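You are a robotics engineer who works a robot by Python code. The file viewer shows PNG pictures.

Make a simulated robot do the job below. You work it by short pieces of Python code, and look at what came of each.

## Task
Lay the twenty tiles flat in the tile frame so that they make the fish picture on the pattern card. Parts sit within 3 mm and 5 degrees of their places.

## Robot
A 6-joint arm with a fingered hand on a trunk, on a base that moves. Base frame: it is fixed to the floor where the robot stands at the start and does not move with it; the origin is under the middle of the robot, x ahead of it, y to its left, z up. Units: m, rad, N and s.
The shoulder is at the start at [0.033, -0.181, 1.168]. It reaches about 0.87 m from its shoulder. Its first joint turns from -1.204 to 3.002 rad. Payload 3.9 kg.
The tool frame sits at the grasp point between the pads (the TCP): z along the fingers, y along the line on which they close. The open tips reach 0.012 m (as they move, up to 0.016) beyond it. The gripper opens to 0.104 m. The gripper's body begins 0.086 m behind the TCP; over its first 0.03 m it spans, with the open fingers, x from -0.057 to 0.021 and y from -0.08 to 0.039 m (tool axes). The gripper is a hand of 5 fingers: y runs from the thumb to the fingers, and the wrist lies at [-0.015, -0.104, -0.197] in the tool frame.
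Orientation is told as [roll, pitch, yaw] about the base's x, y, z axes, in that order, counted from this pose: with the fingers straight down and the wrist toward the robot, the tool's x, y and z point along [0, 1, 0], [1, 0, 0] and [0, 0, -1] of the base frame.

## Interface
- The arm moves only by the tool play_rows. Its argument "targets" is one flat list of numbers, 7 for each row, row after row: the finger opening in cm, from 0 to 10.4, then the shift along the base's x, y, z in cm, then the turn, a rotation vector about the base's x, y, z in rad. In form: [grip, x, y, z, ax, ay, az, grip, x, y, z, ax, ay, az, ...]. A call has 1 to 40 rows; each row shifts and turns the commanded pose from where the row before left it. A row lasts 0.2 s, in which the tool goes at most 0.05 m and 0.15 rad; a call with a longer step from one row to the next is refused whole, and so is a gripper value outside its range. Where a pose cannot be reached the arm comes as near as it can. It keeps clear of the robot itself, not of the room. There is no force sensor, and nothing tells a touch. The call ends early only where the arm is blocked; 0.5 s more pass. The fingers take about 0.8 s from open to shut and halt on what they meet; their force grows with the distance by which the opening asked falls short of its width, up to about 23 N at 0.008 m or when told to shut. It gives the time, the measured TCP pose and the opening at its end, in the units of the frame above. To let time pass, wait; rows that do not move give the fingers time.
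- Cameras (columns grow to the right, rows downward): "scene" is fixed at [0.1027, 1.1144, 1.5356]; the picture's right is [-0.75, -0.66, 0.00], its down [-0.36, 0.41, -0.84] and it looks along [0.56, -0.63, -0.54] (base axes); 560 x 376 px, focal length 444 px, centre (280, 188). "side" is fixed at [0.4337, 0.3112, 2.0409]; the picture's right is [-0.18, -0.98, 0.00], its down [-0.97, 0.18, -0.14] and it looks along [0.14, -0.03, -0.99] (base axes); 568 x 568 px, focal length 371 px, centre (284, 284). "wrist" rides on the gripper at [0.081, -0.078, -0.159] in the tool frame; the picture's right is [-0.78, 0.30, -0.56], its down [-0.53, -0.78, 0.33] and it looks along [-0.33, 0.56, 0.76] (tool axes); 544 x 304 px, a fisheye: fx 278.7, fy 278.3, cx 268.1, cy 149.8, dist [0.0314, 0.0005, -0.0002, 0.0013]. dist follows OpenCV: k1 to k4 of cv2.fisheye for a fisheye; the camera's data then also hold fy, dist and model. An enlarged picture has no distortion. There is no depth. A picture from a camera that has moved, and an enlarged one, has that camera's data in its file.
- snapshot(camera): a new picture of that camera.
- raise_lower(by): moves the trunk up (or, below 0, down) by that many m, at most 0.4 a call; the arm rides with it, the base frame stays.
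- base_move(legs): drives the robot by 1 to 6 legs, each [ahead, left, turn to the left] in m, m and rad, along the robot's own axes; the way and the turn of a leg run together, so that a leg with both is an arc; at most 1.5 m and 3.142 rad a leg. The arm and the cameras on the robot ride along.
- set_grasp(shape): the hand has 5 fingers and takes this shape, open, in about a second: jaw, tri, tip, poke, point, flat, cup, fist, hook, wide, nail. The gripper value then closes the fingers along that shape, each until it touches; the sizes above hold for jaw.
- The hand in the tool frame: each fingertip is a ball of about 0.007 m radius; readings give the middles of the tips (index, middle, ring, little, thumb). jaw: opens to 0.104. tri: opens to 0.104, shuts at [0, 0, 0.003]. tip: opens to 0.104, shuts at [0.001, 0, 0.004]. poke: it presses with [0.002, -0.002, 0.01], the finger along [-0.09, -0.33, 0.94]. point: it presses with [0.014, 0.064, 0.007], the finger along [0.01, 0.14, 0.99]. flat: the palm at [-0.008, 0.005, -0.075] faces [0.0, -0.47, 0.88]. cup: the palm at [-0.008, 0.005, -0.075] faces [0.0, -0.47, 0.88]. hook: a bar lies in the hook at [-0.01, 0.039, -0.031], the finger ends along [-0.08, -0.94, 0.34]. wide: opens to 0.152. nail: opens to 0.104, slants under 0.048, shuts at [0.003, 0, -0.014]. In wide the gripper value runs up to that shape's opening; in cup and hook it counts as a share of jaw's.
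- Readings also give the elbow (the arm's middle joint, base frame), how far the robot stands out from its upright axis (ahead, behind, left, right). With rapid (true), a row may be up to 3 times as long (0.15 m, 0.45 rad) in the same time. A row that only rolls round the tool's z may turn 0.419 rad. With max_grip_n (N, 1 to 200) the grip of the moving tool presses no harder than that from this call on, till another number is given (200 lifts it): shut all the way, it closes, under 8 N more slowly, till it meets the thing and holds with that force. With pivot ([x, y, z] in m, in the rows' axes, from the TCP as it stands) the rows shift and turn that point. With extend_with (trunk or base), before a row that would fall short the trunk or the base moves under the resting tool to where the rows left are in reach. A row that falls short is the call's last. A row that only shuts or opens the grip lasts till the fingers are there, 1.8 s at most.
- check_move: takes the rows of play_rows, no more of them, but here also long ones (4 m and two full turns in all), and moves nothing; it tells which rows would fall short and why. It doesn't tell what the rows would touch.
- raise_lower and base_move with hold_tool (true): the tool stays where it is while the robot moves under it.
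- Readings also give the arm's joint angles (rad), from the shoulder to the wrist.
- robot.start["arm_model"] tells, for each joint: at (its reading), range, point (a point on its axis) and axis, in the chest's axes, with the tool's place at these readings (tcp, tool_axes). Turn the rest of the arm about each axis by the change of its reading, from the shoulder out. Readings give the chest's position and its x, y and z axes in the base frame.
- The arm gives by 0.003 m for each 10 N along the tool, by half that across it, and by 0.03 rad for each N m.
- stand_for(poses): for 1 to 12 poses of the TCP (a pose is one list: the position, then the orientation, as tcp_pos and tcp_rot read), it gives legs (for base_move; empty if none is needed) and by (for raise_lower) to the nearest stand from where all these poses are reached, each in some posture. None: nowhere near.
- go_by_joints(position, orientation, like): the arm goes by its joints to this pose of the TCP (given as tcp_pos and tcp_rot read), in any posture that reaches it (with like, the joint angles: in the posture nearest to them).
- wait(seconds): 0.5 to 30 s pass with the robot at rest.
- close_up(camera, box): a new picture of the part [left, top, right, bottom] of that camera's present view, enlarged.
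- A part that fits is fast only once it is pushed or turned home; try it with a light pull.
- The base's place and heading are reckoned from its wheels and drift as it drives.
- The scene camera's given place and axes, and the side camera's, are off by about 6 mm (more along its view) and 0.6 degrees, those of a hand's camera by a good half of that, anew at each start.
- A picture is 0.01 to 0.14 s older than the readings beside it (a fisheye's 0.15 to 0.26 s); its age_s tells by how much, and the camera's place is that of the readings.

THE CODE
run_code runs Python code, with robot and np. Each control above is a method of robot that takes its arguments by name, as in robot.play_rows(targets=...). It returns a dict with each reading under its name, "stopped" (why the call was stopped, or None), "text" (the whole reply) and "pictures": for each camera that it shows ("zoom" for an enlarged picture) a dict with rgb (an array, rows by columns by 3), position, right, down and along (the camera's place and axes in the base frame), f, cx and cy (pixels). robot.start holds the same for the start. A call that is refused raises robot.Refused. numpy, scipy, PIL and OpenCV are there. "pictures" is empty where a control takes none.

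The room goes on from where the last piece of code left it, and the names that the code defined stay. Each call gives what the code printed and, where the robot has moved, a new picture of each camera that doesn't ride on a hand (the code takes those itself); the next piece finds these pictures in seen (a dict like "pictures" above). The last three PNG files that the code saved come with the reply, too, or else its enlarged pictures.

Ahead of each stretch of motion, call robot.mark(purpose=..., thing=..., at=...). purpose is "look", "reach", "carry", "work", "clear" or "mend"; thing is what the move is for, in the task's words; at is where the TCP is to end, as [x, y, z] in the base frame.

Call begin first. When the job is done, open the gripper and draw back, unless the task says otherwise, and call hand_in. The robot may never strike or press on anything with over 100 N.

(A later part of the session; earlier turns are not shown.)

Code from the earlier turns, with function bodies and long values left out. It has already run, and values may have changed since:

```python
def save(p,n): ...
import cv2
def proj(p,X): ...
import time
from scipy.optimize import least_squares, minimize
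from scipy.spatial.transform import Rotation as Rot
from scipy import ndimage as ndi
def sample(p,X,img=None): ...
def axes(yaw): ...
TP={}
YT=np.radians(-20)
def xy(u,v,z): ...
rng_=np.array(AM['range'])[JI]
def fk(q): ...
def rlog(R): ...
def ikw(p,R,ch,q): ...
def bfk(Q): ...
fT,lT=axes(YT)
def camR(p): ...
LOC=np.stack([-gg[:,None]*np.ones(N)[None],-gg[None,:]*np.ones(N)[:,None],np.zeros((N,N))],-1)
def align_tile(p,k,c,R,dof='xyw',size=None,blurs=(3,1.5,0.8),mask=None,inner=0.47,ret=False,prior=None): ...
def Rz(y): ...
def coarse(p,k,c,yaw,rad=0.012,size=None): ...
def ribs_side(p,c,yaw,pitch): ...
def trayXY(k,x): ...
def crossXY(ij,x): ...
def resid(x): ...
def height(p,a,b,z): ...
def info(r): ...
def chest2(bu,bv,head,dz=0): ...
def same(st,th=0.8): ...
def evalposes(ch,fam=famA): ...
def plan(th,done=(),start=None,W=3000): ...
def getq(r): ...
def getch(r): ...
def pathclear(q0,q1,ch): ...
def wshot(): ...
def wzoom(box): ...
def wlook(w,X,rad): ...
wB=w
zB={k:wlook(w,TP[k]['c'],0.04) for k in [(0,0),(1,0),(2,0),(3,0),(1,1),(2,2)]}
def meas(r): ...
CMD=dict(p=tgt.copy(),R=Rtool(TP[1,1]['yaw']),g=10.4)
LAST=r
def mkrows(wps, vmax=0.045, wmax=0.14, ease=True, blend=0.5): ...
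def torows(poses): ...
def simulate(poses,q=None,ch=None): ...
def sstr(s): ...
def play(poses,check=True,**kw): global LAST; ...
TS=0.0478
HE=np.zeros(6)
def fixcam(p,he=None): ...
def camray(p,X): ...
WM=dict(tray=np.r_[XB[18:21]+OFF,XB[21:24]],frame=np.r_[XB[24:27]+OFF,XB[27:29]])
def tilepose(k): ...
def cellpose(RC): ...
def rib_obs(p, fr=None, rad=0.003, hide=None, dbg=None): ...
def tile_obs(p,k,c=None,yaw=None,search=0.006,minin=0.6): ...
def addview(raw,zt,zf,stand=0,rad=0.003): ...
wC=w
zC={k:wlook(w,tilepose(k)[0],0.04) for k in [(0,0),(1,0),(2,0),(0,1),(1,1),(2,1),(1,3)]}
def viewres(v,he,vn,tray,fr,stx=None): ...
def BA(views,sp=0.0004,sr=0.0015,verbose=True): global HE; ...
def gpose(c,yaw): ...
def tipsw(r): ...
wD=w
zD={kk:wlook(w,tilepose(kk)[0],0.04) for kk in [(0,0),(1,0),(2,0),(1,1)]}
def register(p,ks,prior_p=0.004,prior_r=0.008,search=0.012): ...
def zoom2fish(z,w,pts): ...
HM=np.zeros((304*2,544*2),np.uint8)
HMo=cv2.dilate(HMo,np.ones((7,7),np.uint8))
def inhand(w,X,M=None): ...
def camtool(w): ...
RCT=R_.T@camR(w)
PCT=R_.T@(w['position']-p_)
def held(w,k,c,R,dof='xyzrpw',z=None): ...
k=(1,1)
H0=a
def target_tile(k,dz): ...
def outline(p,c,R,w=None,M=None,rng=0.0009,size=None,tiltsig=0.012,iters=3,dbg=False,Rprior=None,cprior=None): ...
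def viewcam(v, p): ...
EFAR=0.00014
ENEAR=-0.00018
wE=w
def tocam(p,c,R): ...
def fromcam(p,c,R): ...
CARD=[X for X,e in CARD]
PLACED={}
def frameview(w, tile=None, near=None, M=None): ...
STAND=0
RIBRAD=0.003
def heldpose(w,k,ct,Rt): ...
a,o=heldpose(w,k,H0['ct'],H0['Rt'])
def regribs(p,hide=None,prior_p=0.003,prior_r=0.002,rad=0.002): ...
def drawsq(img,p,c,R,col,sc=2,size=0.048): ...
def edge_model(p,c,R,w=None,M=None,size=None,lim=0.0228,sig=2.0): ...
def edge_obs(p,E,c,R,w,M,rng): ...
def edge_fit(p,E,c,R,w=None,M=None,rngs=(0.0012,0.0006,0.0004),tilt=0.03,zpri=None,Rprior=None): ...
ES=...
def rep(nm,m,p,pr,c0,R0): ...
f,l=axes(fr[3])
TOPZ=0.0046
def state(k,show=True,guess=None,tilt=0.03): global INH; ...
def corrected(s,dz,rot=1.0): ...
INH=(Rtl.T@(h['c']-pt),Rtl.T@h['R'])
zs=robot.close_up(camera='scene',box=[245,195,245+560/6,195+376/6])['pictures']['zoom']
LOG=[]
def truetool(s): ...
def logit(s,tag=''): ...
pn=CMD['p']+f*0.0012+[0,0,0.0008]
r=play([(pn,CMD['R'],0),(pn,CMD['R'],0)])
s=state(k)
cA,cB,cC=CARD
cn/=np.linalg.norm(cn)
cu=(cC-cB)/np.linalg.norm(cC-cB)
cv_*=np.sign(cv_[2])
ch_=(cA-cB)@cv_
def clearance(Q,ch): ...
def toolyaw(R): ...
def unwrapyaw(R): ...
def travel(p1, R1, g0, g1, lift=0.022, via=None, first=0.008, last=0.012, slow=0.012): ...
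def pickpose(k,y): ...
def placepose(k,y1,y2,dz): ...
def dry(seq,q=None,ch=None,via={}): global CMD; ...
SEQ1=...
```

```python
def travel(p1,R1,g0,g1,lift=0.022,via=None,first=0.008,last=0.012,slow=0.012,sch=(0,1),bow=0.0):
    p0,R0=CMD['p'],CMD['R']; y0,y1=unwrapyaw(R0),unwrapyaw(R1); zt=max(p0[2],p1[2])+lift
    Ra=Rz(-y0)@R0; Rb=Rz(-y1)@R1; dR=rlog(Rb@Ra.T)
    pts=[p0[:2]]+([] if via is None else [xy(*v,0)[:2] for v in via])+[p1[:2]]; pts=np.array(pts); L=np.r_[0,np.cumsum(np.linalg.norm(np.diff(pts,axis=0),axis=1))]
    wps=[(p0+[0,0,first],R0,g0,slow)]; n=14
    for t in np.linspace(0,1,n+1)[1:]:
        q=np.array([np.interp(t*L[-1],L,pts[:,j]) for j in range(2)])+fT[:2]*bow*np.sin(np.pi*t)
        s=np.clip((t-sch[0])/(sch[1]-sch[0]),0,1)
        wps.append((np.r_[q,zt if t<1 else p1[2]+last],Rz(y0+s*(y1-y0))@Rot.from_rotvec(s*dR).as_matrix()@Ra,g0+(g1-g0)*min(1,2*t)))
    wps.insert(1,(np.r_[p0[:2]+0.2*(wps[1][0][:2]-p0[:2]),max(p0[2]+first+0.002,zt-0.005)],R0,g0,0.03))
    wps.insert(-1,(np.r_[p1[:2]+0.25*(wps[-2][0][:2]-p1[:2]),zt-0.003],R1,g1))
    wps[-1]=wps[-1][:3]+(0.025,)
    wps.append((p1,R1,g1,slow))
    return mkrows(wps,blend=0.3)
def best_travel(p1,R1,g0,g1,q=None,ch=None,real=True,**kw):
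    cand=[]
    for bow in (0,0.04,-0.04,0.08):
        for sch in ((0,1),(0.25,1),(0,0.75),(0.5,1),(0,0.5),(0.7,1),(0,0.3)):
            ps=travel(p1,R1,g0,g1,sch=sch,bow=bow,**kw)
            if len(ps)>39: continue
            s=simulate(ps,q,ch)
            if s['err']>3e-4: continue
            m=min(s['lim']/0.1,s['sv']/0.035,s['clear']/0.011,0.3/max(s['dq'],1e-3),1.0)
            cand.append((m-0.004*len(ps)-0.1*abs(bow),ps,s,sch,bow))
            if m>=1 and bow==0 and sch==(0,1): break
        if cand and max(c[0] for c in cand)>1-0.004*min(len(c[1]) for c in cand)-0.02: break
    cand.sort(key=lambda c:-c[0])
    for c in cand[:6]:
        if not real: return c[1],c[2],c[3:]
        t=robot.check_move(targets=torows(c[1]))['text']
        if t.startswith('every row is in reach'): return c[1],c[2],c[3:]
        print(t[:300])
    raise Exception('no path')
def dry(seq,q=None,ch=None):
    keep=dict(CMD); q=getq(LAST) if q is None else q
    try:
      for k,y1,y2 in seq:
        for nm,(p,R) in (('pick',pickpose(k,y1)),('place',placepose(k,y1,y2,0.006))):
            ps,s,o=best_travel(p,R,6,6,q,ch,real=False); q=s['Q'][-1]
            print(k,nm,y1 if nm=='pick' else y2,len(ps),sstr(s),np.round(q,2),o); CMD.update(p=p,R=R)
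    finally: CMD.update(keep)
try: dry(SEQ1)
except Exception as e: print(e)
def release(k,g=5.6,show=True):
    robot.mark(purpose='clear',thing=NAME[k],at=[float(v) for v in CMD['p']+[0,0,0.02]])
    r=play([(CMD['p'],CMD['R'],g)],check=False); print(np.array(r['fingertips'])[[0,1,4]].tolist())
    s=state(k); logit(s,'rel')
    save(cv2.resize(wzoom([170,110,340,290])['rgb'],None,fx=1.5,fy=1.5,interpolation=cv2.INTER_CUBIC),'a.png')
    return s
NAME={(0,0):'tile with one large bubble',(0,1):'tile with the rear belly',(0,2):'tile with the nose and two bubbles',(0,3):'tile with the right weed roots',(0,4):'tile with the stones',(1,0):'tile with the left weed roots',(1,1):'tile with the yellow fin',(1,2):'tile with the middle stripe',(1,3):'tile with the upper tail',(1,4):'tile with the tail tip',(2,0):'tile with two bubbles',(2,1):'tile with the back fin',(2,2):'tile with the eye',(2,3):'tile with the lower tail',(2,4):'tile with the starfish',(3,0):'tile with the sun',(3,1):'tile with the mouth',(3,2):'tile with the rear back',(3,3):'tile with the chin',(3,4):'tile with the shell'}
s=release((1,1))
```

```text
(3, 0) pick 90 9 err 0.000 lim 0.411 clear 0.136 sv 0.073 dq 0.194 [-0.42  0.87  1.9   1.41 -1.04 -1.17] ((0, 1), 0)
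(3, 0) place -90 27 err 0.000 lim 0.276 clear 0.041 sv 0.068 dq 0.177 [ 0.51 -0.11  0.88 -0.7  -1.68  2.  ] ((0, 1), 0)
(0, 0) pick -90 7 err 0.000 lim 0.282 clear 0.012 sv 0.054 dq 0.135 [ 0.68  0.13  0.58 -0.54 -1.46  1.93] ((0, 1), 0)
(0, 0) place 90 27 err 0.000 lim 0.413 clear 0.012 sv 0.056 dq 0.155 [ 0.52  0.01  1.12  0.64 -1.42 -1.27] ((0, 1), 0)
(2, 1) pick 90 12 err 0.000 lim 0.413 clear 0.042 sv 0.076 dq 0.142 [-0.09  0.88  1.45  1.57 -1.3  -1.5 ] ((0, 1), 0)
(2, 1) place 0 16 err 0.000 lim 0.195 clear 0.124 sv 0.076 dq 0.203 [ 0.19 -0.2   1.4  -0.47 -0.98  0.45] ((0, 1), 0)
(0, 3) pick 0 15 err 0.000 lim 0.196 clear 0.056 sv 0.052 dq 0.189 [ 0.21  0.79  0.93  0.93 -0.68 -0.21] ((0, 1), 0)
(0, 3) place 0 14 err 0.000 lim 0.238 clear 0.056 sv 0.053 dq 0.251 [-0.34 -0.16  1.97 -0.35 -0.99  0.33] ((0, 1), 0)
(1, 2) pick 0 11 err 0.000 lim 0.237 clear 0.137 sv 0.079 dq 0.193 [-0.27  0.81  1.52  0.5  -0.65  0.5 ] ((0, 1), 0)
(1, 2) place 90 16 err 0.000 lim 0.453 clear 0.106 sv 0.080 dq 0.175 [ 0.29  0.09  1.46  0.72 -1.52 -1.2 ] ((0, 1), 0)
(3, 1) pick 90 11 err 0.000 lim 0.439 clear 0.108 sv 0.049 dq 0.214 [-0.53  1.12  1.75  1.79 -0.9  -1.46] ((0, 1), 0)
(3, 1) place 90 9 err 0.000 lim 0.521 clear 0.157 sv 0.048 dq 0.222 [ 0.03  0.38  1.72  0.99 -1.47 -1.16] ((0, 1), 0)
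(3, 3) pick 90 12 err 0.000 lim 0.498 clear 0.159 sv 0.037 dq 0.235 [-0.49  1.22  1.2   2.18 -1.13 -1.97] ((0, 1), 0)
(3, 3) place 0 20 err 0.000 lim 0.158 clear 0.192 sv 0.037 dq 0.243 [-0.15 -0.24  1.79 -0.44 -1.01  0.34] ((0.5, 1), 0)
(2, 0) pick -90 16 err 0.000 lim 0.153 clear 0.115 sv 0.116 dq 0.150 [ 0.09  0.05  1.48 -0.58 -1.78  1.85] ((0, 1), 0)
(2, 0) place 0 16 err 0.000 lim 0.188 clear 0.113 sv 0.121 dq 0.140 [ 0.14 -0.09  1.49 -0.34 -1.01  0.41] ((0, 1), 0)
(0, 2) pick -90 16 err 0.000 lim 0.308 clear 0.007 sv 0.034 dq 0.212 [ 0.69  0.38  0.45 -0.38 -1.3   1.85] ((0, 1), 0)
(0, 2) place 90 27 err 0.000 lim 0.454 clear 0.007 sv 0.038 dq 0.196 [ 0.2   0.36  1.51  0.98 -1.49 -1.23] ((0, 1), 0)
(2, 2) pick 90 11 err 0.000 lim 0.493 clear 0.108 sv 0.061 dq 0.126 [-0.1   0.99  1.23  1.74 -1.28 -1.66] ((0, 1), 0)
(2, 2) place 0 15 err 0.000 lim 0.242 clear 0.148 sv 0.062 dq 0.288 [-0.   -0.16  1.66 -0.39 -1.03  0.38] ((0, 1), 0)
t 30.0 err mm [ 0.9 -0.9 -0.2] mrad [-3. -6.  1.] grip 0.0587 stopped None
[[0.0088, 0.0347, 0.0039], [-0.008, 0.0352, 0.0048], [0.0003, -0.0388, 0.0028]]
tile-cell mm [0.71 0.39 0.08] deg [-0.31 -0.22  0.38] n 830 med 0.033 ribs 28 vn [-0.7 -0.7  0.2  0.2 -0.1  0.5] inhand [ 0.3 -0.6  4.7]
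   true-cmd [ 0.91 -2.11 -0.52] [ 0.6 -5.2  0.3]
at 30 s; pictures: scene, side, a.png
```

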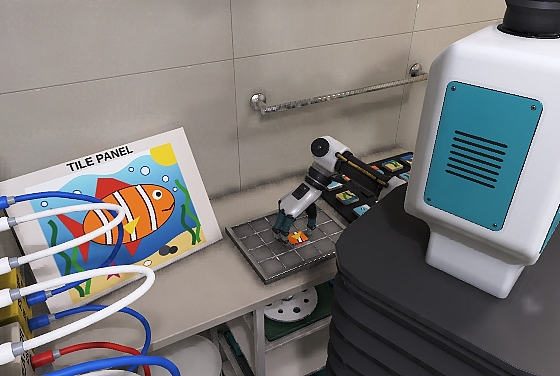

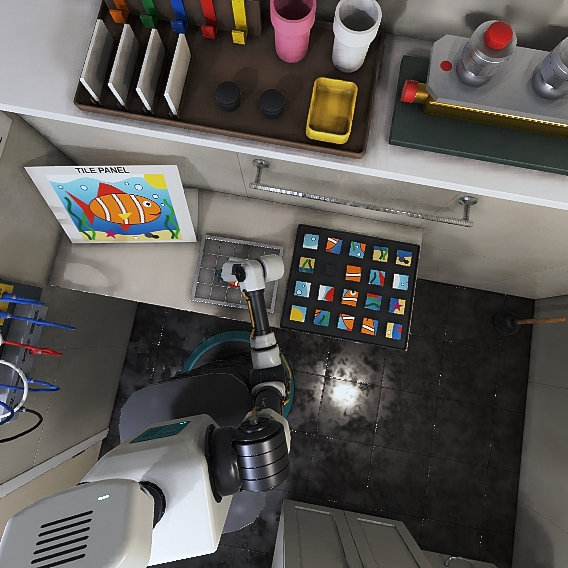

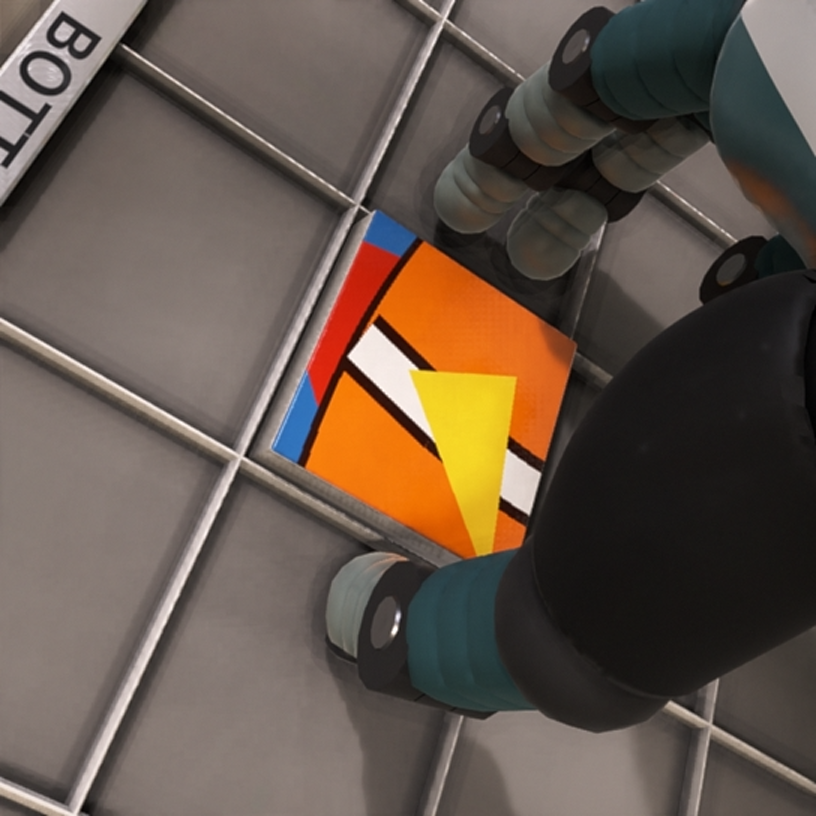

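```python
PLACED[(2,2)]=(1,1); DONE=[(1,1)]
def rest(ps,n=2): return ps+[ps[-1]]*n
def traylook(k,M=None):
    # the tile at the fingers, and its neighbours, seen by the hand camera
    global INH
    M=HMo if M is None else M
    w=wshot(); c,y=tilepose(k); z=wlook(w,c,0.04); pr=fixcam(z)
    c2,sc_=coarse(pr,k,c,y,0.008); c2=c2 if sc_>0.5 else c
    a=align_tile(pr,k,c2,Rz(y),'xyw',mask=~inhand(w,c2+(LOC*TS)@Rz(y).T,M),blurs=(4,2))
    h=edge_fit(pr,ES[k],a['c'],a['R'],w,M,tilt=0.004)
    pt,Rtl=camtool(w); INH=(Rtl.T@(h['c']-pt),Rtl.T@h['R'])
    dy=(rlog(h['R'])[2]-toolyaw(Rtl)+np.pi/4)%(np.pi/2)-np.pi/4
    print('tile in tool mm',np.round(INH[0]*1000,1),'yaw',round(np.degrees(dy),2),'vs model',np.round((h['c']-c)*1000,1),'n',h['n'],'med %.3f'%h['med'],'sig',np.round(h['sig'][:3],2))
    return dict(w=w,z=z,h=h,dy=dy)
GOPEN=6.0
def goto_pick(k,y,dz=0.0,**kw):
    p,R=pickpose(k,y); p=p+[0,0,dz]
    ps,s,o=best_travel(p,R,CMD['g'],GOPEN,**kw); print(len(ps),sstr(s),o)
    robot.mark(purpose='reach',thing=NAME[k],at=[float(v) for v in p])
    r=play(rest(ps,1)); print(np.array(r['fingertips'])[[0,1,4]].tolist())
    t=traylook(k); save(cv2.resize(t['z']['rgb'],None,fx=1.3,fy=1.3),'a.png'); return t
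k=(3,0); t=goto_pick(k,90)
```

```text
9 err 0.000 lim 0.411 clear 0.136 sv 0.073 dq 0.194 ((0, 1), 0)
t 32.2 err mm [0.7 0.6 0.8] mrad [ 2. -5. -0.] grip 0.0597 stopped None
[[0.0092, 0.0377, 0.0043], [-0.0078, 0.0373, 0.0034], [0.0006, -0.0385, 0.0032]]
tile in tool mm [-1.7  0.3  6. ] yaw -0.31 vs model [ 3.1 -1.4 -3.8] n 241 med 0.019 sig [0.56 0.17 0.9 ]
at 32 s; pictures: scene, side, a.png
```

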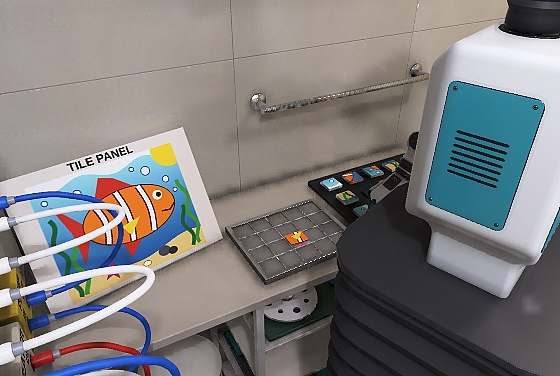

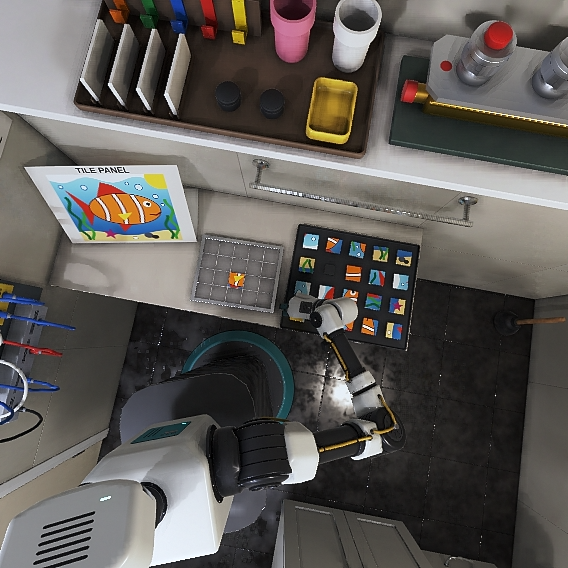

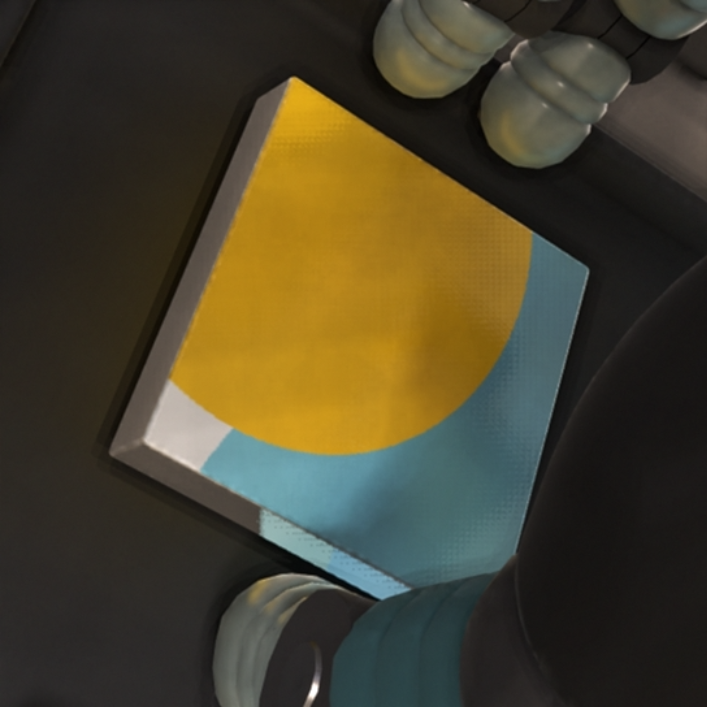

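```python
def outline_obs(p,c,R,w,M,rng,size=0.048):
    H,W=p['rgb'].shape[:2]; img=p['rgb'].astype(np.float32); Ps=[];Ns=[];Ds=[];Ne=[]
    for e,(n,t) in enumerate((([1,0,0],[0,1,0]),([0,1,0],[-1,0,0]),([-1,0,0],[0,-1,0]),([0,-1,0],[1,0,0]))):
        n=np.array(n,float);t=np.array(t,float)
        ts=np.linspace(-.47,.47,95)*size; ds=np.arange(-rng-.0003,rng+.00031,0.00004)
        X=c+((size/2+ds)[None,:,None]*n+ts[:,None,None]*t)@R.T
        I=ndi.gaussian_filter(sample(p,X,img),(1.0,2.5,0))
        g=np.linalg.norm(np.gradient(I,axis=1),axis=2); X0=X[:,len(ds)//2]; u=proj(p,X0)
        bad=(u<4).any(1)|(u[:,0]>W-4)|(u[:,1]>H-4)
        if w is not None: bad|=inhand(w,X0,M)
        near=(p['position']-c)@(R@n)-size/2>0.004
        for i in range(len(ts)):
            if bad[i]: continue
            gi=g[i]; m=gi[7:-7].max()
            if m<1.2: continue
            pk=[j for j in range(7,len(ds)-7) if gi[j]>=gi[j-1] and gi[j]>gi[j+1] and gi[j]>0.5*m]
            if not pk: continue
            j=pk[-1] if not near else min(pk,key=lambda j:abs(ds[j]-ENEAR))
            dj=np.clip(0.5*(gi[j-1]-gi[j+1])/(gi[j-1]-2*gi[j]+gi[j+1]-1e-12),-1,1)
            d=c+R@((size/2+ds[j]+dj*0.00004)*n+ts[i]*t)-p['position']
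            Ps.append((size/2+(ENEAR if near else EFAR))*n+ts[i]*t);Ns.append(n);Ds.append(d/np.linalg.norm(d));Ne.append(near)
    return np.array(Ps).reshape(-1,3),np.array(Ns).reshape(-1,3),np.array(Ds).reshape(-1,3),np.array(Ne,bool)
def offs(p,c,R,w,M=None):
    P,Nn,D,ne=outline_obs(p,c,R,w,M,0.0006); o=R.T@(p['position']-c); d=D@R; Q=o+d*(-o[2]/d[:,2])[:,None]; e=((Q*Nn).sum(1)-0.024)*1000
    out=[]
    for n in ([1,0,0],[0,1,0],[-1,0,0],[0,-1,0]):
        m=Nn@n>0.5
        if m.sum()>3: out.append(('near' if ne[m][0] else 'far',int(m.sum()),round(float(np.median(e[m])),2),round(float(np.std(e[m])),2)))
    return out
ENEAR=-0.0001;EFAR=0
print(offs(fixcam(s['z']),s['h']['c'],s['h']['R'],s['w']))
for zz_,ww,kk,M in ((a['z'],None,(1,1),None),(zC[1,1],wC,(1,1),HMo),(zD[1,1],wD,(1,1),HMo),(H0['z'],wE,(1,1),None),(zC[1,0],wC,(1,0),HMo),(zB[1,0],wB,(1,0),HMo),(zB[2,0],wB,(2,0),HMo),(zC[0,0],wC,(0,0),HMo),(zC[1,3],wC,(1,3),HMo)):
    if ww is None: continue
    q=fixcam(zz_); o=tile_obs(q,kk,minin=0.3); h=edge_fit(q,ES[kk],o['c'],Rz(o['yaw']),ww,M,tilt=0.002); print(kk,offs(q,h['c'],h['R'],ww,M))
```

```text
[('far', 29, -0.0, 0.06), ('near', 95, -0.05, 0.01), ('near', 38, -0.08, 0.01), ('far', 37, -0.17, 0.03)]
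(1, 1) [('far', 95, -0.08, 0.04), ('near', 95, -0.11, 0.03), ('near', 59, -0.13, 0.06), ('far', 59, -0.13, 0.02)]
(1, 1) [('far', 15, -0.06, 0.04), ('near', 95, -0.07, 0.02), ('near', 35, -0.15, 0.04), ('far', 25, -0.14, 0.01)]
(1, 1) [('far', 25, -0.06, 0.09), ('near', 95, -0.09, 0.01), ('near', 32, -0.05, 0.01), ('far', 19, -0.19, 0.01)]
(1, 0) [('far', 95, -0.07, 0.03), ('far', 95, -0.06, 0.02), ('near', 95, -0.09, 0.02), ('far', 95, 0.02, 0.04)]
(1, 0) [('far', 46, -0.29, 0.01), ('near', 95, 0.08, 0.12), ('near', 80, -0.01, 0.14)]
(2, 0) [('far', 95, -0.1, 0.02), ('near', 95, 0.11, 0.22), ('near', 67, 0.03, 0.06), ('far', 52, -0.14, 0.01)]
(0, 0) [('far', 95, -0.21, 0.09), ('far', 95, -0.02, 0.06), ('near', 95, 0.09, 0.09), ('far', 95, -0.07, 0.09)]
(1, 3) [('far', 16, -0.07, 0.14), ('near', 71, -0.25, 0.02), ('near', 95, 0.03, 0.12), ('far', 68, -0.35, 0.04)]
at 32 s; pictures: none, as the robot has not moved
```

```python
ENEAR=-0.00006;EFAR=-0.0001
def edge_fit(p,E,c,R,w=None,M=None,rngs=(0.0012,0.0007,0.0004,0.0003),tilt=0.03,zpri=None,Rprior=None,wo=1.0):
    c=np.array(c,float);R=np.array(R,float);Rprior=np.eye(3) if Rprior is None else Rprior
    for rng in rngs:
        P,Nn,D=edge_obs(p,E,c,R,w,M,rng); n1=len(P)
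        P2,N2,D2,ne=outline_obs(p,c,R,w,M,rng); P=np.r_[P,P2];Nn=np.r_[Nn,N2];D=np.r_[D,D2]
        wt=np.r_[np.ones(n1)*0.8,np.ones(len(P2))*wo]
        if len(P)<20: return None
        sc_=max(0.00006,rng/6)
        def res(x):
            cc=c+x[:3]; RR=Rot.from_rotvec(x[3:]).as_matrix()@R
            o=RR.T@(p['position']-cc); d=D@RR; Q=o+d*(-o[2]/d[:,2])[:,None]
            e=((Q-P)*Nn).sum(1)/sc_; e=np.sign(e)*np.sqrt(np.log1p(e*e))*0.3*wt
            return np.r_[e,(RR[:2,2]-Rprior[:2,2])/tilt,[] if zpri is None else [(cc[2]-zpri[0])/zpri[1]]]
        s=least_squares(res,np.zeros(6),x_scale=1e-3); c=c+s.x[:3];R=Rot.from_rotvec(s.x[3:]).as_matrix()@R
    o=R.T@(p['position']-c); d=D@R; Q=o+d*(-o[2]/d[:,2])[:,None]; e=((Q-P)*Nn).sum(1)
    sg=np.sqrt(np.diag(np.linalg.inv(s.jac.T@s.jac)))
    return dict(c=c,R=R,n=(n1,len(P2)),med=np.median(np.abs(e))*1000,sig=sg*1000)
t=traylook(k); h=t['h']; print(offs(fixcam(t['z']),h['c'],h['R'],t['w'],HMo))
im=cv2.resize(t['z']['rgb'],None,fx=2,fy=2,interpolation=cv2.INTER_CUBIC); drawsq(im,fixcam(t['z']),h['c'],h['R'],(0,255,0)); save(im,'a.png')
```

```text
tile in tool mm [-1.3  0.   4.9] yaw 0.33 vs model [ 2.5 -1.5 -2.7] n (239, 150) med 0.033 sig [0.13 0.06 0.22]
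[('far', 16, 0.02, 0.01), ('far', 17, -0.14, 0.15), ('near', 95, -0.06, 0.05), ('near', 30, 0.13, 0.06)]
at 32 s; pictures: a.png
```

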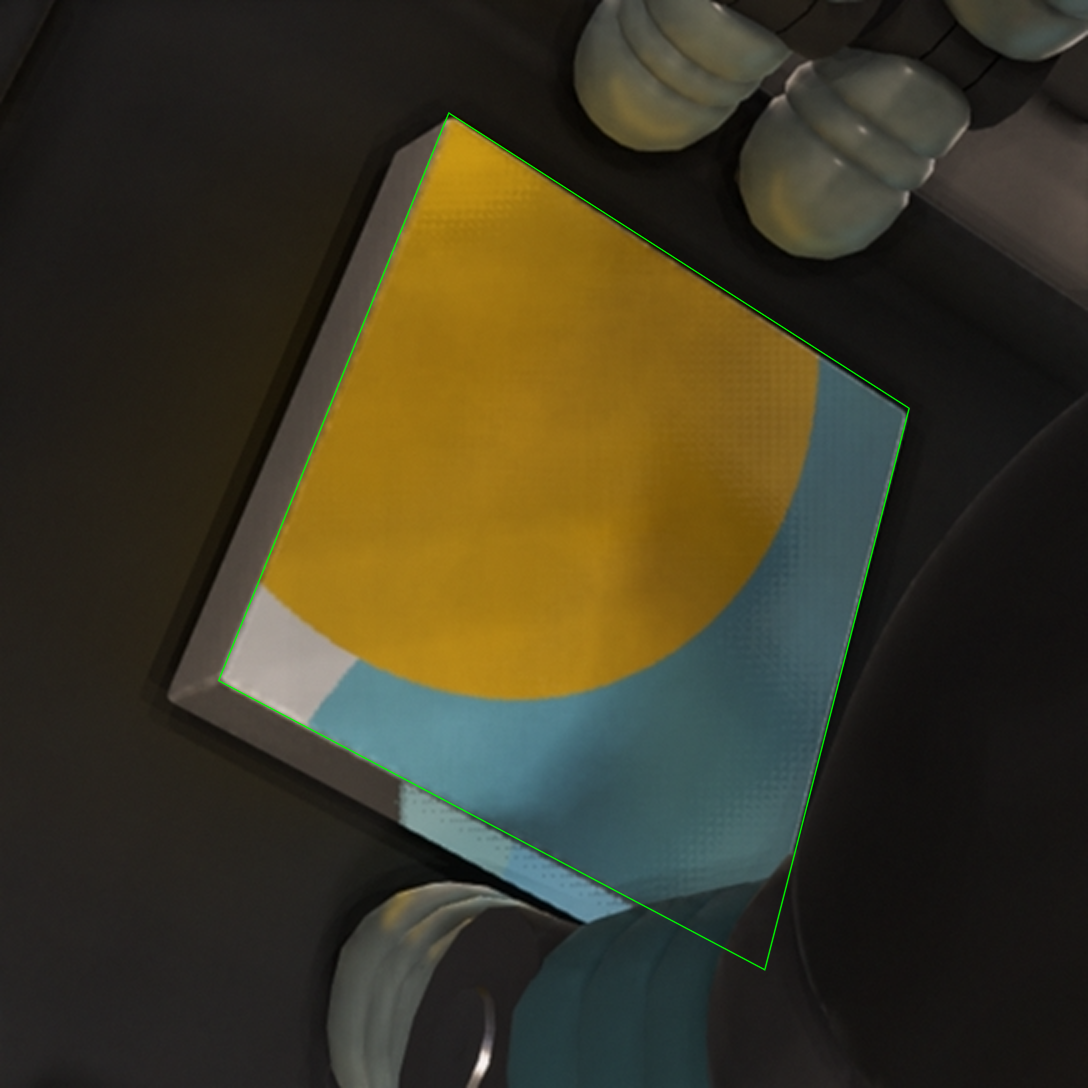

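```python
HB=np.zeros((608,1088),np.uint8)
cv2.fillPoly(HB,[np.array([(590,225),(690,195),(740,200),(830,270),(970,400),(1010,385),(1088,410),(1088,608),(820,608),(740,500),(660,515),(600,555),(560,540),(600,440),(650,365),(640,300)],np.int32)],1)
HMo=HB.copy()
for poly in ([(328,1088),(332,970),(380,900),(440,880),(520,895),(590,922),(680,895),(760,880),(795,850),(840,700),(900,590),(980,490),(1088,395),(1088,1088)],
             [(572,70),(600,0),(1088,0),(1088,100),(960,135),(900,220),(830,260),(770,245),(738,175),(650,152),(595,128)]):
    cv2.fillPoly(HMo,[np.round(zoom2fish(t['z'],t['w'],np.array(poly)/2)*2).astype(np.int32)],1)
cv2.fillPoly(HMo,[np.array([(525,300),(560,245),(600,215),(650,280),(600,320)],np.int32),np.array([(462,505),(560,490),(600,560),(500,552),(465,535)],np.int32),np.array([(590,430),(610,390),(650,355),(700,350),(700,500)],np.int32)],1)
HMo=cv2.dilate(HMo,np.ones((3,3),np.uint8))
HMr=cv2.dilate(np.maximum(HMo,HM),np.ones((9,9),np.uint8))   # wide mask, for the ribs
HMh=cv2.dilate(HM,np.ones((3,3),np.uint8))
t=traylook(k); h=t['h']; print(offs(fixcam(t['z']),h['c'],h['R'],t['w'],HMo))
w=t['w']; im=cv2.resize(w['rgb'],None,fx=2,fy=2,interpolation=cv2.INTER_CUBIC)
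for M,col in ((HMo,(0,255,0)),(HMh,(255,0,0))): cv2.drawContours(im,cv2.findContours(M,cv2.RETR_LIST,cv2.CHAIN_APPROX_NONE)[0],-1,col,1)
save(im,'a.png')
pt,Rtl=camtool(w); print('snapshot reading - cmd',(pt-CMD['p'])*1000)
v=frameview(w,M=HMr); print(len(v['ribs']))
if len(v['ribs'])>8:
    p,vn=viewcam(v,t['z']); cc,RR=fromcam(p,*tocam(fixcam(t['z']),h['c'],h['R'])); print(vn*1000,(cc-tilepose(k)[0])*1000)
```

```text
tile in tool mm [-1.4  0.1  5.2] yaw -0.05 vs model [ 2.7 -1.5 -3. ] n (245, 313) med 0.041 sig [0.13 0.06 0.21]
[('far', 50, -0.04, 0.01), ('far', 95, -0.11, 0.02), ('near', 95, -0.07, 0.09), ('near', 72, 0.22, 0.13)]
snapshot reading - cmd [ 1.2266 -2.1207 -1.2479]
0
at 32 s; pictures: a.png
```

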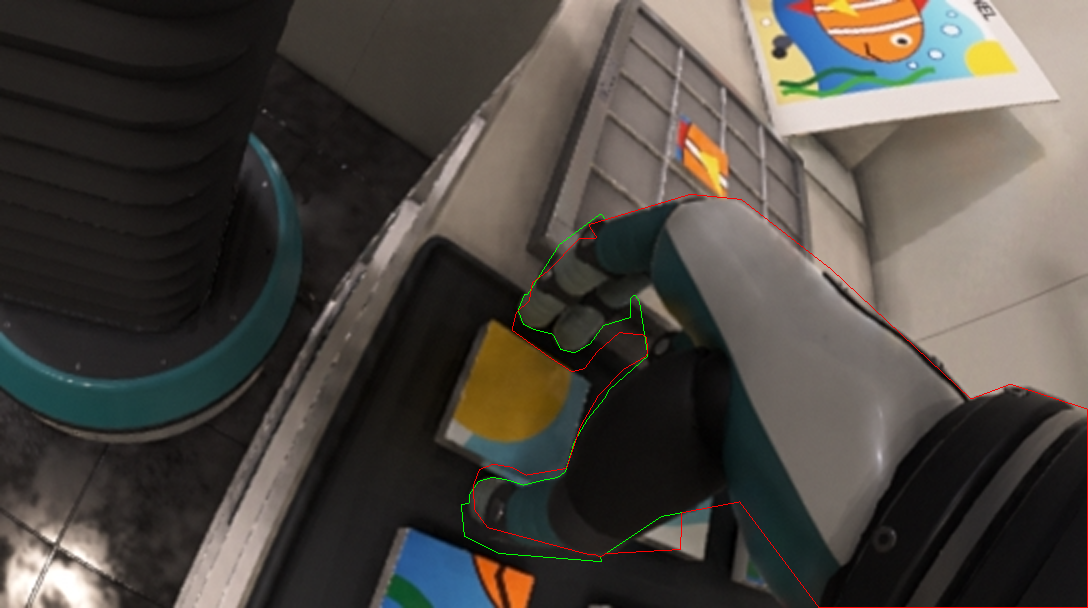

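```python
def grasp(k,n=4):
    r=play([(CMD['p'],CMD['R'],0.0)],check=False,max_grip_n=n); print(np.array(r['fingertips'])[[0,1,4]].tolist())
    t=traylook(k,HMh); save(cv2.resize(t['z']['rgb'],None,fx=1.3,fy=1.3),'a.png'); return t
t=grasp(k,4)
```

```text
t 33.9 err mm [0.7 0.6 0.3] mrad [ 0. -4. -0.] grip 0.0436 stopped None
[[0.0092, 0.0282, 0.0042], [-0.0092, 0.028, 0.0041], [-0.0003, -0.0311, 0.0028]]
tile in tool mm [-1.  -0.3  2.8] yaw -0.37 vs model [ 2.2 -1.7 -1.1] n (245, 199) med 0.045 sig [0.13 0.06 0.21]
at 34 s; pictures: scene, side, a.png
```

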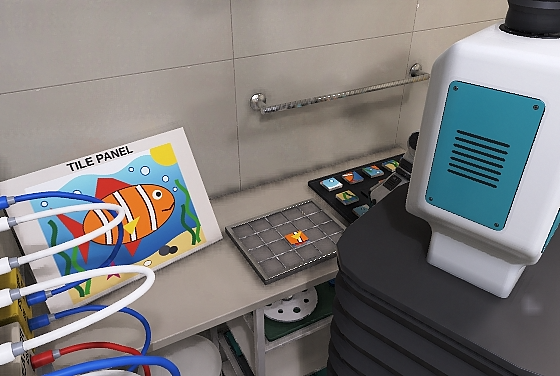

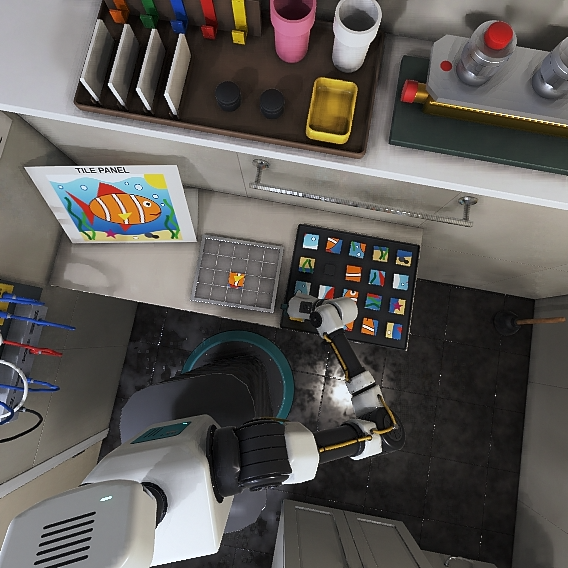

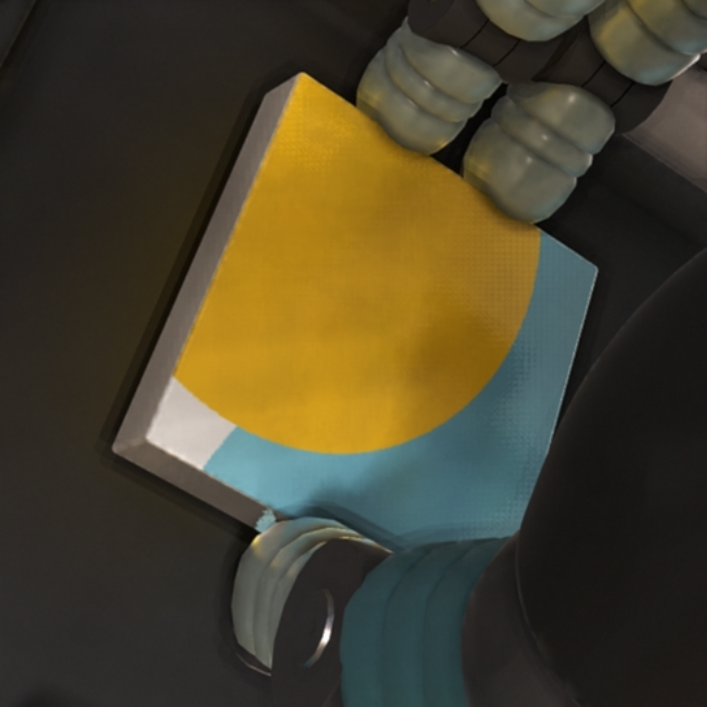

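```python
def frameview(w,tile=None,near=None,M=None):
    M=HMr if M is None else M
    x=WM['frame']; cam=fixcam(w)['position']
    def hide(X,cells):
        if inhand(w,X[None]+np.array([[0,0,0],[.005,0,0],[-.005,0,0],[0,.005,0],[0,-.005,0]]),M).any(): return True
        if any(c in PLACED for c in cells): return True
        if np.linalg.norm(X-cam)>0.29: return True
        if tile is not None:
            c,R=tile
            for dz in (0,-0.004,-0.008):
                P=X+(cam-X)*(c[2]+dz-X[2])/(cam[2]-X[2])
                if np.abs((R.T@(P-c))[:2]).max()<0.030: return True
        return False
    v=dict(pos=w['position'],R=camR(w),tiles=[],ribs=[],laid=[],stand=STAND)
    seen_={}
    for box in ([110,20,260,170],[110,154,260,304],[230,20,380,170],[230,154,380,304],[0,20,140,170],[0,154,140,304]):
        if not any(box[0]-10<u<box[2]+10 and box[1]-10<vv<box[3]+10 for u,vv in proj(w,np.array([cellpose((R,C))[0] for R in range(4) for C in range(5)]))): continue
        for o in rib_obs(fixcam(wzoom(box)),hide=hide,rad=RIBRAD): seen_[(o['ax'],round(o['idx'],2),round(o['al'],2))]=o
    v['ribs']=list(seen_.values())
    return v
def carry(k,dz,off=(0,0),**kw):
    ct,Rt_=target_tile(k,dz); f,l=axes(WM['frame'][3])
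    R=Rt_@INH[1].T; p=ct+f*off[0]+l*off[1]-R@INH[0]
    ps,s,o=best_travel(p,R,0,0,**kw); print(len(ps),sstr(s),o)
    robot.mark(purpose='carry',thing=NAME[k],at=[float(v) for v in p-[0,0,0.003]])
    r=play(rest(ps,1)); print(np.array(r['fingertips'])[[0,1,4]].tolist())
    s=state(k); logit(s,'hover'); shot(); return s
def shot(n='a.png'): save(cv2.resize(wzoom([150,100,350,300])['rgb'],None,fx=1.5,fy=1.5,interpolation=cv2.INTER_CUBIC),n)
s=carry(k,0.008)
```

```text
would fall short: row 16, 17, 18, 19, 20, 21, 22, 23, 24, 25, 26, 27 (row 16: the arm would meet the robot's body; short by 0.006 m and 0.087 rad; another posture of the arm reaches the last pose; with extend_with the robot looks for a place from which the rows are in reach)
fingertips at the last p
Traceback (most recent call last):
  File "code53", line 30, in <module>
    s=carry(k,0.008)
  File "code53", line 25, in carry
    ps,s,o=best_travel(p,R,0,0,**kw); print(len(ps),sstr(s),o)
           ~~~~~~~~~~~^^^^^^^^^^^^^^
  File "code47", line 34, in best_travel
    raise Exception('no path')
Exception: no path
at 34 s; pictures: scene, side
```

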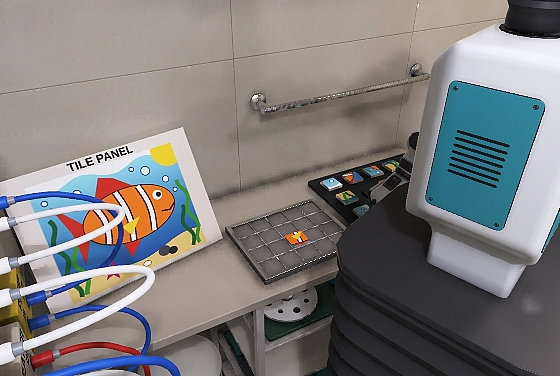

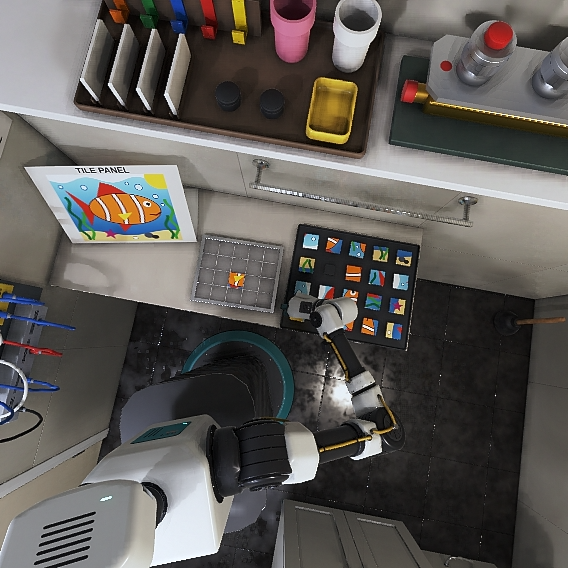

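```python
import re
def shortrows(t):
    if t.startswith('every row'): return None
    return int(re.search(r'row (\d+)',t).group(1))
ch=getch(LAST); qn=getq(LAST)
def qposes(Qs):
    out=[]
    for q in Qs:
        pp,RR,_,_=fk(q); out.append((ch[0]+ch[1]@pp,ch[1]@RR,0))
    return out
LIM={}
t0=time.time()
for q1 in (-0.5,-0.25,0,0.25,0.5,0.75):
    row=[]
    for q4 in (0.7,1.1,1.5,1.9):
        qa=np.array([q1,0.45,q4,0.3,-1.2,0.3]); 
        Qs=[qn+(qa-qn)*t for t in np.linspace(0,1,9)[1:]]; q2s=np.linspace(0.45,-0.39,29)[1:]
        Qs+=[np.r_[q1,b,qa[2:]] for b in q2s]
        tx=robot.check_move(targets=torows(qposes(Qs)))['text']; n=shortrows(tx)
        LIM[q1,q4]=(None if n is None else (q2s[n-9] if n>8 else 9)),tx
        row.append((None if n is None else round(float(LIM[q1,q4][0]),2),'body' in tx))
    print(q1,row)
print(time.time()-t0); print(LIM[0.25,1.1][1])
```

```text
-0.5 [(0.03, True), (0.03, True), (0.03, True), (0.06, True)]
-0.25 [(0.03, True), (0.03, True), (0.0, True), (0.0, True)]
0 [(0.03, True), (-0.03, True), (-0.03, True), (-0.03, True)]
0.25 [(-0.18, True), (-0.18, True), (-0.18, True), (-0.18, True)]
0.5 [(-0.24, True), (-0.24, True), (-0.24, True), (-0.24, True)]
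0.75 [(-0.3, True), (-0.3, True), (-0.3, True), (-0.3, True)]
10.499795913696289
would fall short: row 29, 30, 31, 32, 33, 34, 35, 36 (row 29: the arm would meet the robot's body; short by 0.012 m and 0.017 rad; no clear posture reaches the last pose from here; it does with the base 0.0 m ahead and 0.1 to the left and the trunk moved by -0.15; with extend_with the robot looks for a place from which the rows are in reach)
fingertips at the last pose, as now bent (base frame): [[0.652, 0.701, 0.761], [0.647, 0.688, 0.75], [0.645, 0.627, 0.796], [0.645, 0.616, 0.792], [0.601, 0.685, 0.788]]
at 34 s; pictures: scene, side
```

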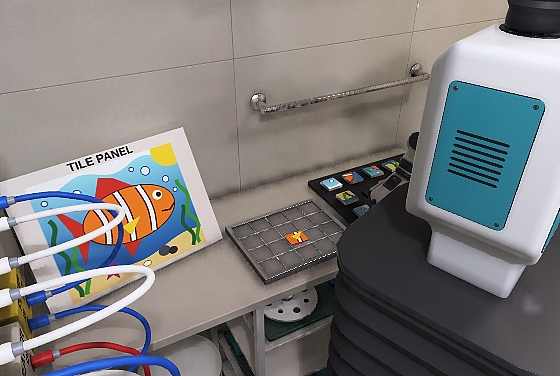

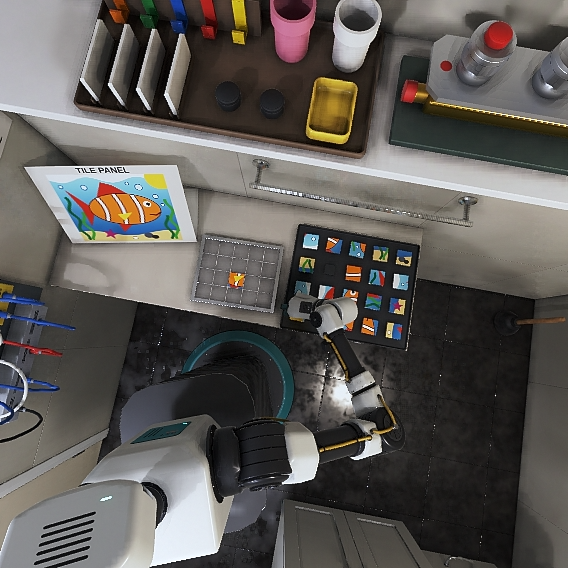

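```python
Q1S=np.arange(-0.9,1.01,0.1); Q2M=[]
for q1 in Q1S:
    c0=np.interp(q1,[-.5,-.25,0,.25,.5,.75],[.06,.03,0,-.18,-.24,-.3])
    qa=np.array([q1,0.45,1.7 if q1<0.3 else 1.1,0.3,-1.2,0.3])
    Qs=[qn+(qa-qn)*t for t in np.linspace(0,1,9)[1:]]; q2s=np.linspace(c0+0.24,max(c0-0.06,-0.395),31)
    Qs+=[np.r_[q1,b,qa[2:]] for b in q2s]
    tx=robot.check_move(targets=torows(qposes(Qs)))['text']; n=shortrows(tx)
    Q2M.append(q2s[-1] if n is None else q2s[max(n-9,0)]); print(round(q1,1),n,round(Q2M[-1],3),tx[tx.find('(row'):][:90])
Q2M=np.array(Q2M)
```

```text
-0.9 34 0.05 (row 34: the arm would meet the robot's body; short by 0.006 m and 0.017 rad; no clear pos
-0.8 34 0.05 (row 34: the arm would meet the robot's body; short by 0.006 m and 0.017 rad; no clear pos
-0.7 34 0.05 (row 34: the arm would meet the robot's body; short by 0.006 m and 0.017 rad; no clear pos
-0.6 34 0.05 (row 34: the arm would meet the robot's body; short by 0.006 m and 0.017 rad; no clear pos
-0.5 34 0.05 (row 34: the arm would meet the robot's body; short by 0.006 m and 0.017 rad; no clear pos
-0.4 33 0.048 (row 33: the arm would meet the robot's body; short by 0.007 m and 0.017 rad; no clear pos
-0.3 36 0.006 (row 36: the arm would meet the robot's body; short by 0.006 m and 0.017 rad; another post
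-0.2 35 0.004 (row 35: the arm would meet the robot's body; short by 0.008 m and 0.017 rad; another post
-0.1 33 0.012 (row 33: the arm would meet the robot's body; short by 0.003 m and 0.0 rad; another postur
-0.0 34 -0.01 (row 34: the arm would meet the robot's body; short by 0.005 m and 0.017 rad; the last pos
0.1 34 -0.082 (row 34: the arm would meet the robot's body; short by 0.005 m and 0.017 rad; the last pos
0.2 36 -0.174 (row 36: the arm would meet the robot's body; short by 0.008 m and 0.017 rad; the last pos
0.3 31 -0.172 (row 31: the arm would meet the robot's body; short by 0.007 m and 0.017 rad; the last pos
0.4 31 -0.196 (row 31: the arm would meet the robot's body; short by 0.007 m and 0.017 rad; the last pos
0.5 32 -0.23 (row 32: the arm would meet the robot's body; short by 0.009 m and 0.017 rad; the last pos
0.6 32 -0.254 (row 32: the arm would meet the robot's body; short by 0.005 m and 0.0 rad; the last pose 
0.7 33 -0.288 (row 33: the arm would meet the robot's body; short by 0.008 m and 0.017 rad; the last pos
0.8 34 -0.31 (row 34: the arm would meet the robot's body; short by 0.005 m and 0.0 rad; the last pose 
0.9 37 -0.34 (row 37: the arm would meet the robot's body; short by 0.008 m and 0.017 rad; the last pos
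1.0 39 -0.36 (row 39: the arm would meet the robot's body; short by 0.008 m and 0.017 rad; the last pos
at 34 s; pictures: scene, side
```

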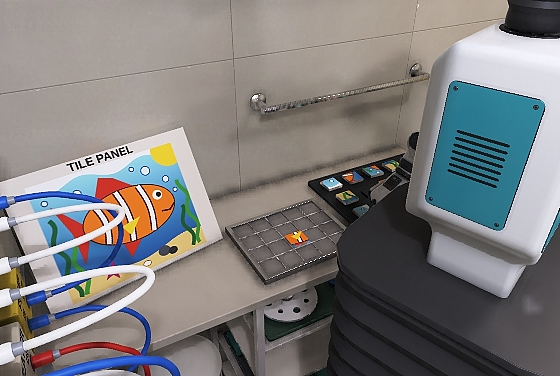

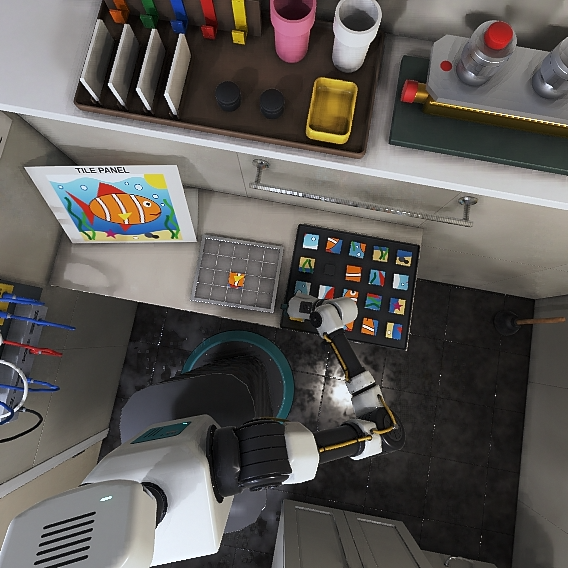

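```python
Q2L=np.array([.07,.07,.07,.07,.07,.07,.04,.03,.03,.01,-.06,-.14,-.155,-.18,-.21,-.235,-.27,-.29,-.32,-.34])
def limmarg(Q):
    return np.minimum(np.minimum(Q-rng_[:,0],rng_[:,1]-Q).min(1),2.5*(Q[:,1]-np.interp(Q[:,0],Q1S,Q2L)))
def simulate(poses,q=None,ch=None):
    q=getq(LAST) if q is None else q; ch=getch(LAST) if ch is None else ch; Q=[];E=[]
    for p,R,g in poses:
        q,e=ikw(p,R,ch,q);Q.append(q);E.append(e)
        if e>2e-3: break
    Q=np.array(Q); d,sv=clearance(Q,ch)
    return dict(err=max(E),lim=limmarg(Q).min(),clear=d.min(),sv=sv.min(),dq=np.abs(np.diff(Q,axis=0)).max() if len(Q)>1 else 0,Q=Q)
s=carry(k,0.008)
```

```text
27 err 0.000 lim 0.189 clear 0.038 sv 0.071 dq 0.155 ((0, 1), 0.08)
t 40.3 err mm [ 0.6 -0.1 -0.8] mrad [ 2.  5. -2.] grip 0.0433 stopped None
[[0.0092, 0.0282, 0.0042], [-0.0092, 0.028, 0.0041], [-0.0003, -0.0311, 0.0028]]
tile-cell mm [ 3.31  4.15 10.56] deg [-0.87  0.09  1.01] n (0, 143) med 0.050 ribs 9 vn [ 1.5 -0.4 -0.2 -0.3 -0.3  0.5] inhand [-0.3 -4.1 -1.1]
   true-cmd [ 2.55  0.28 -1.22] [1.2 6.  0.6]
at 40 s; pictures: scene, side, a.png
```

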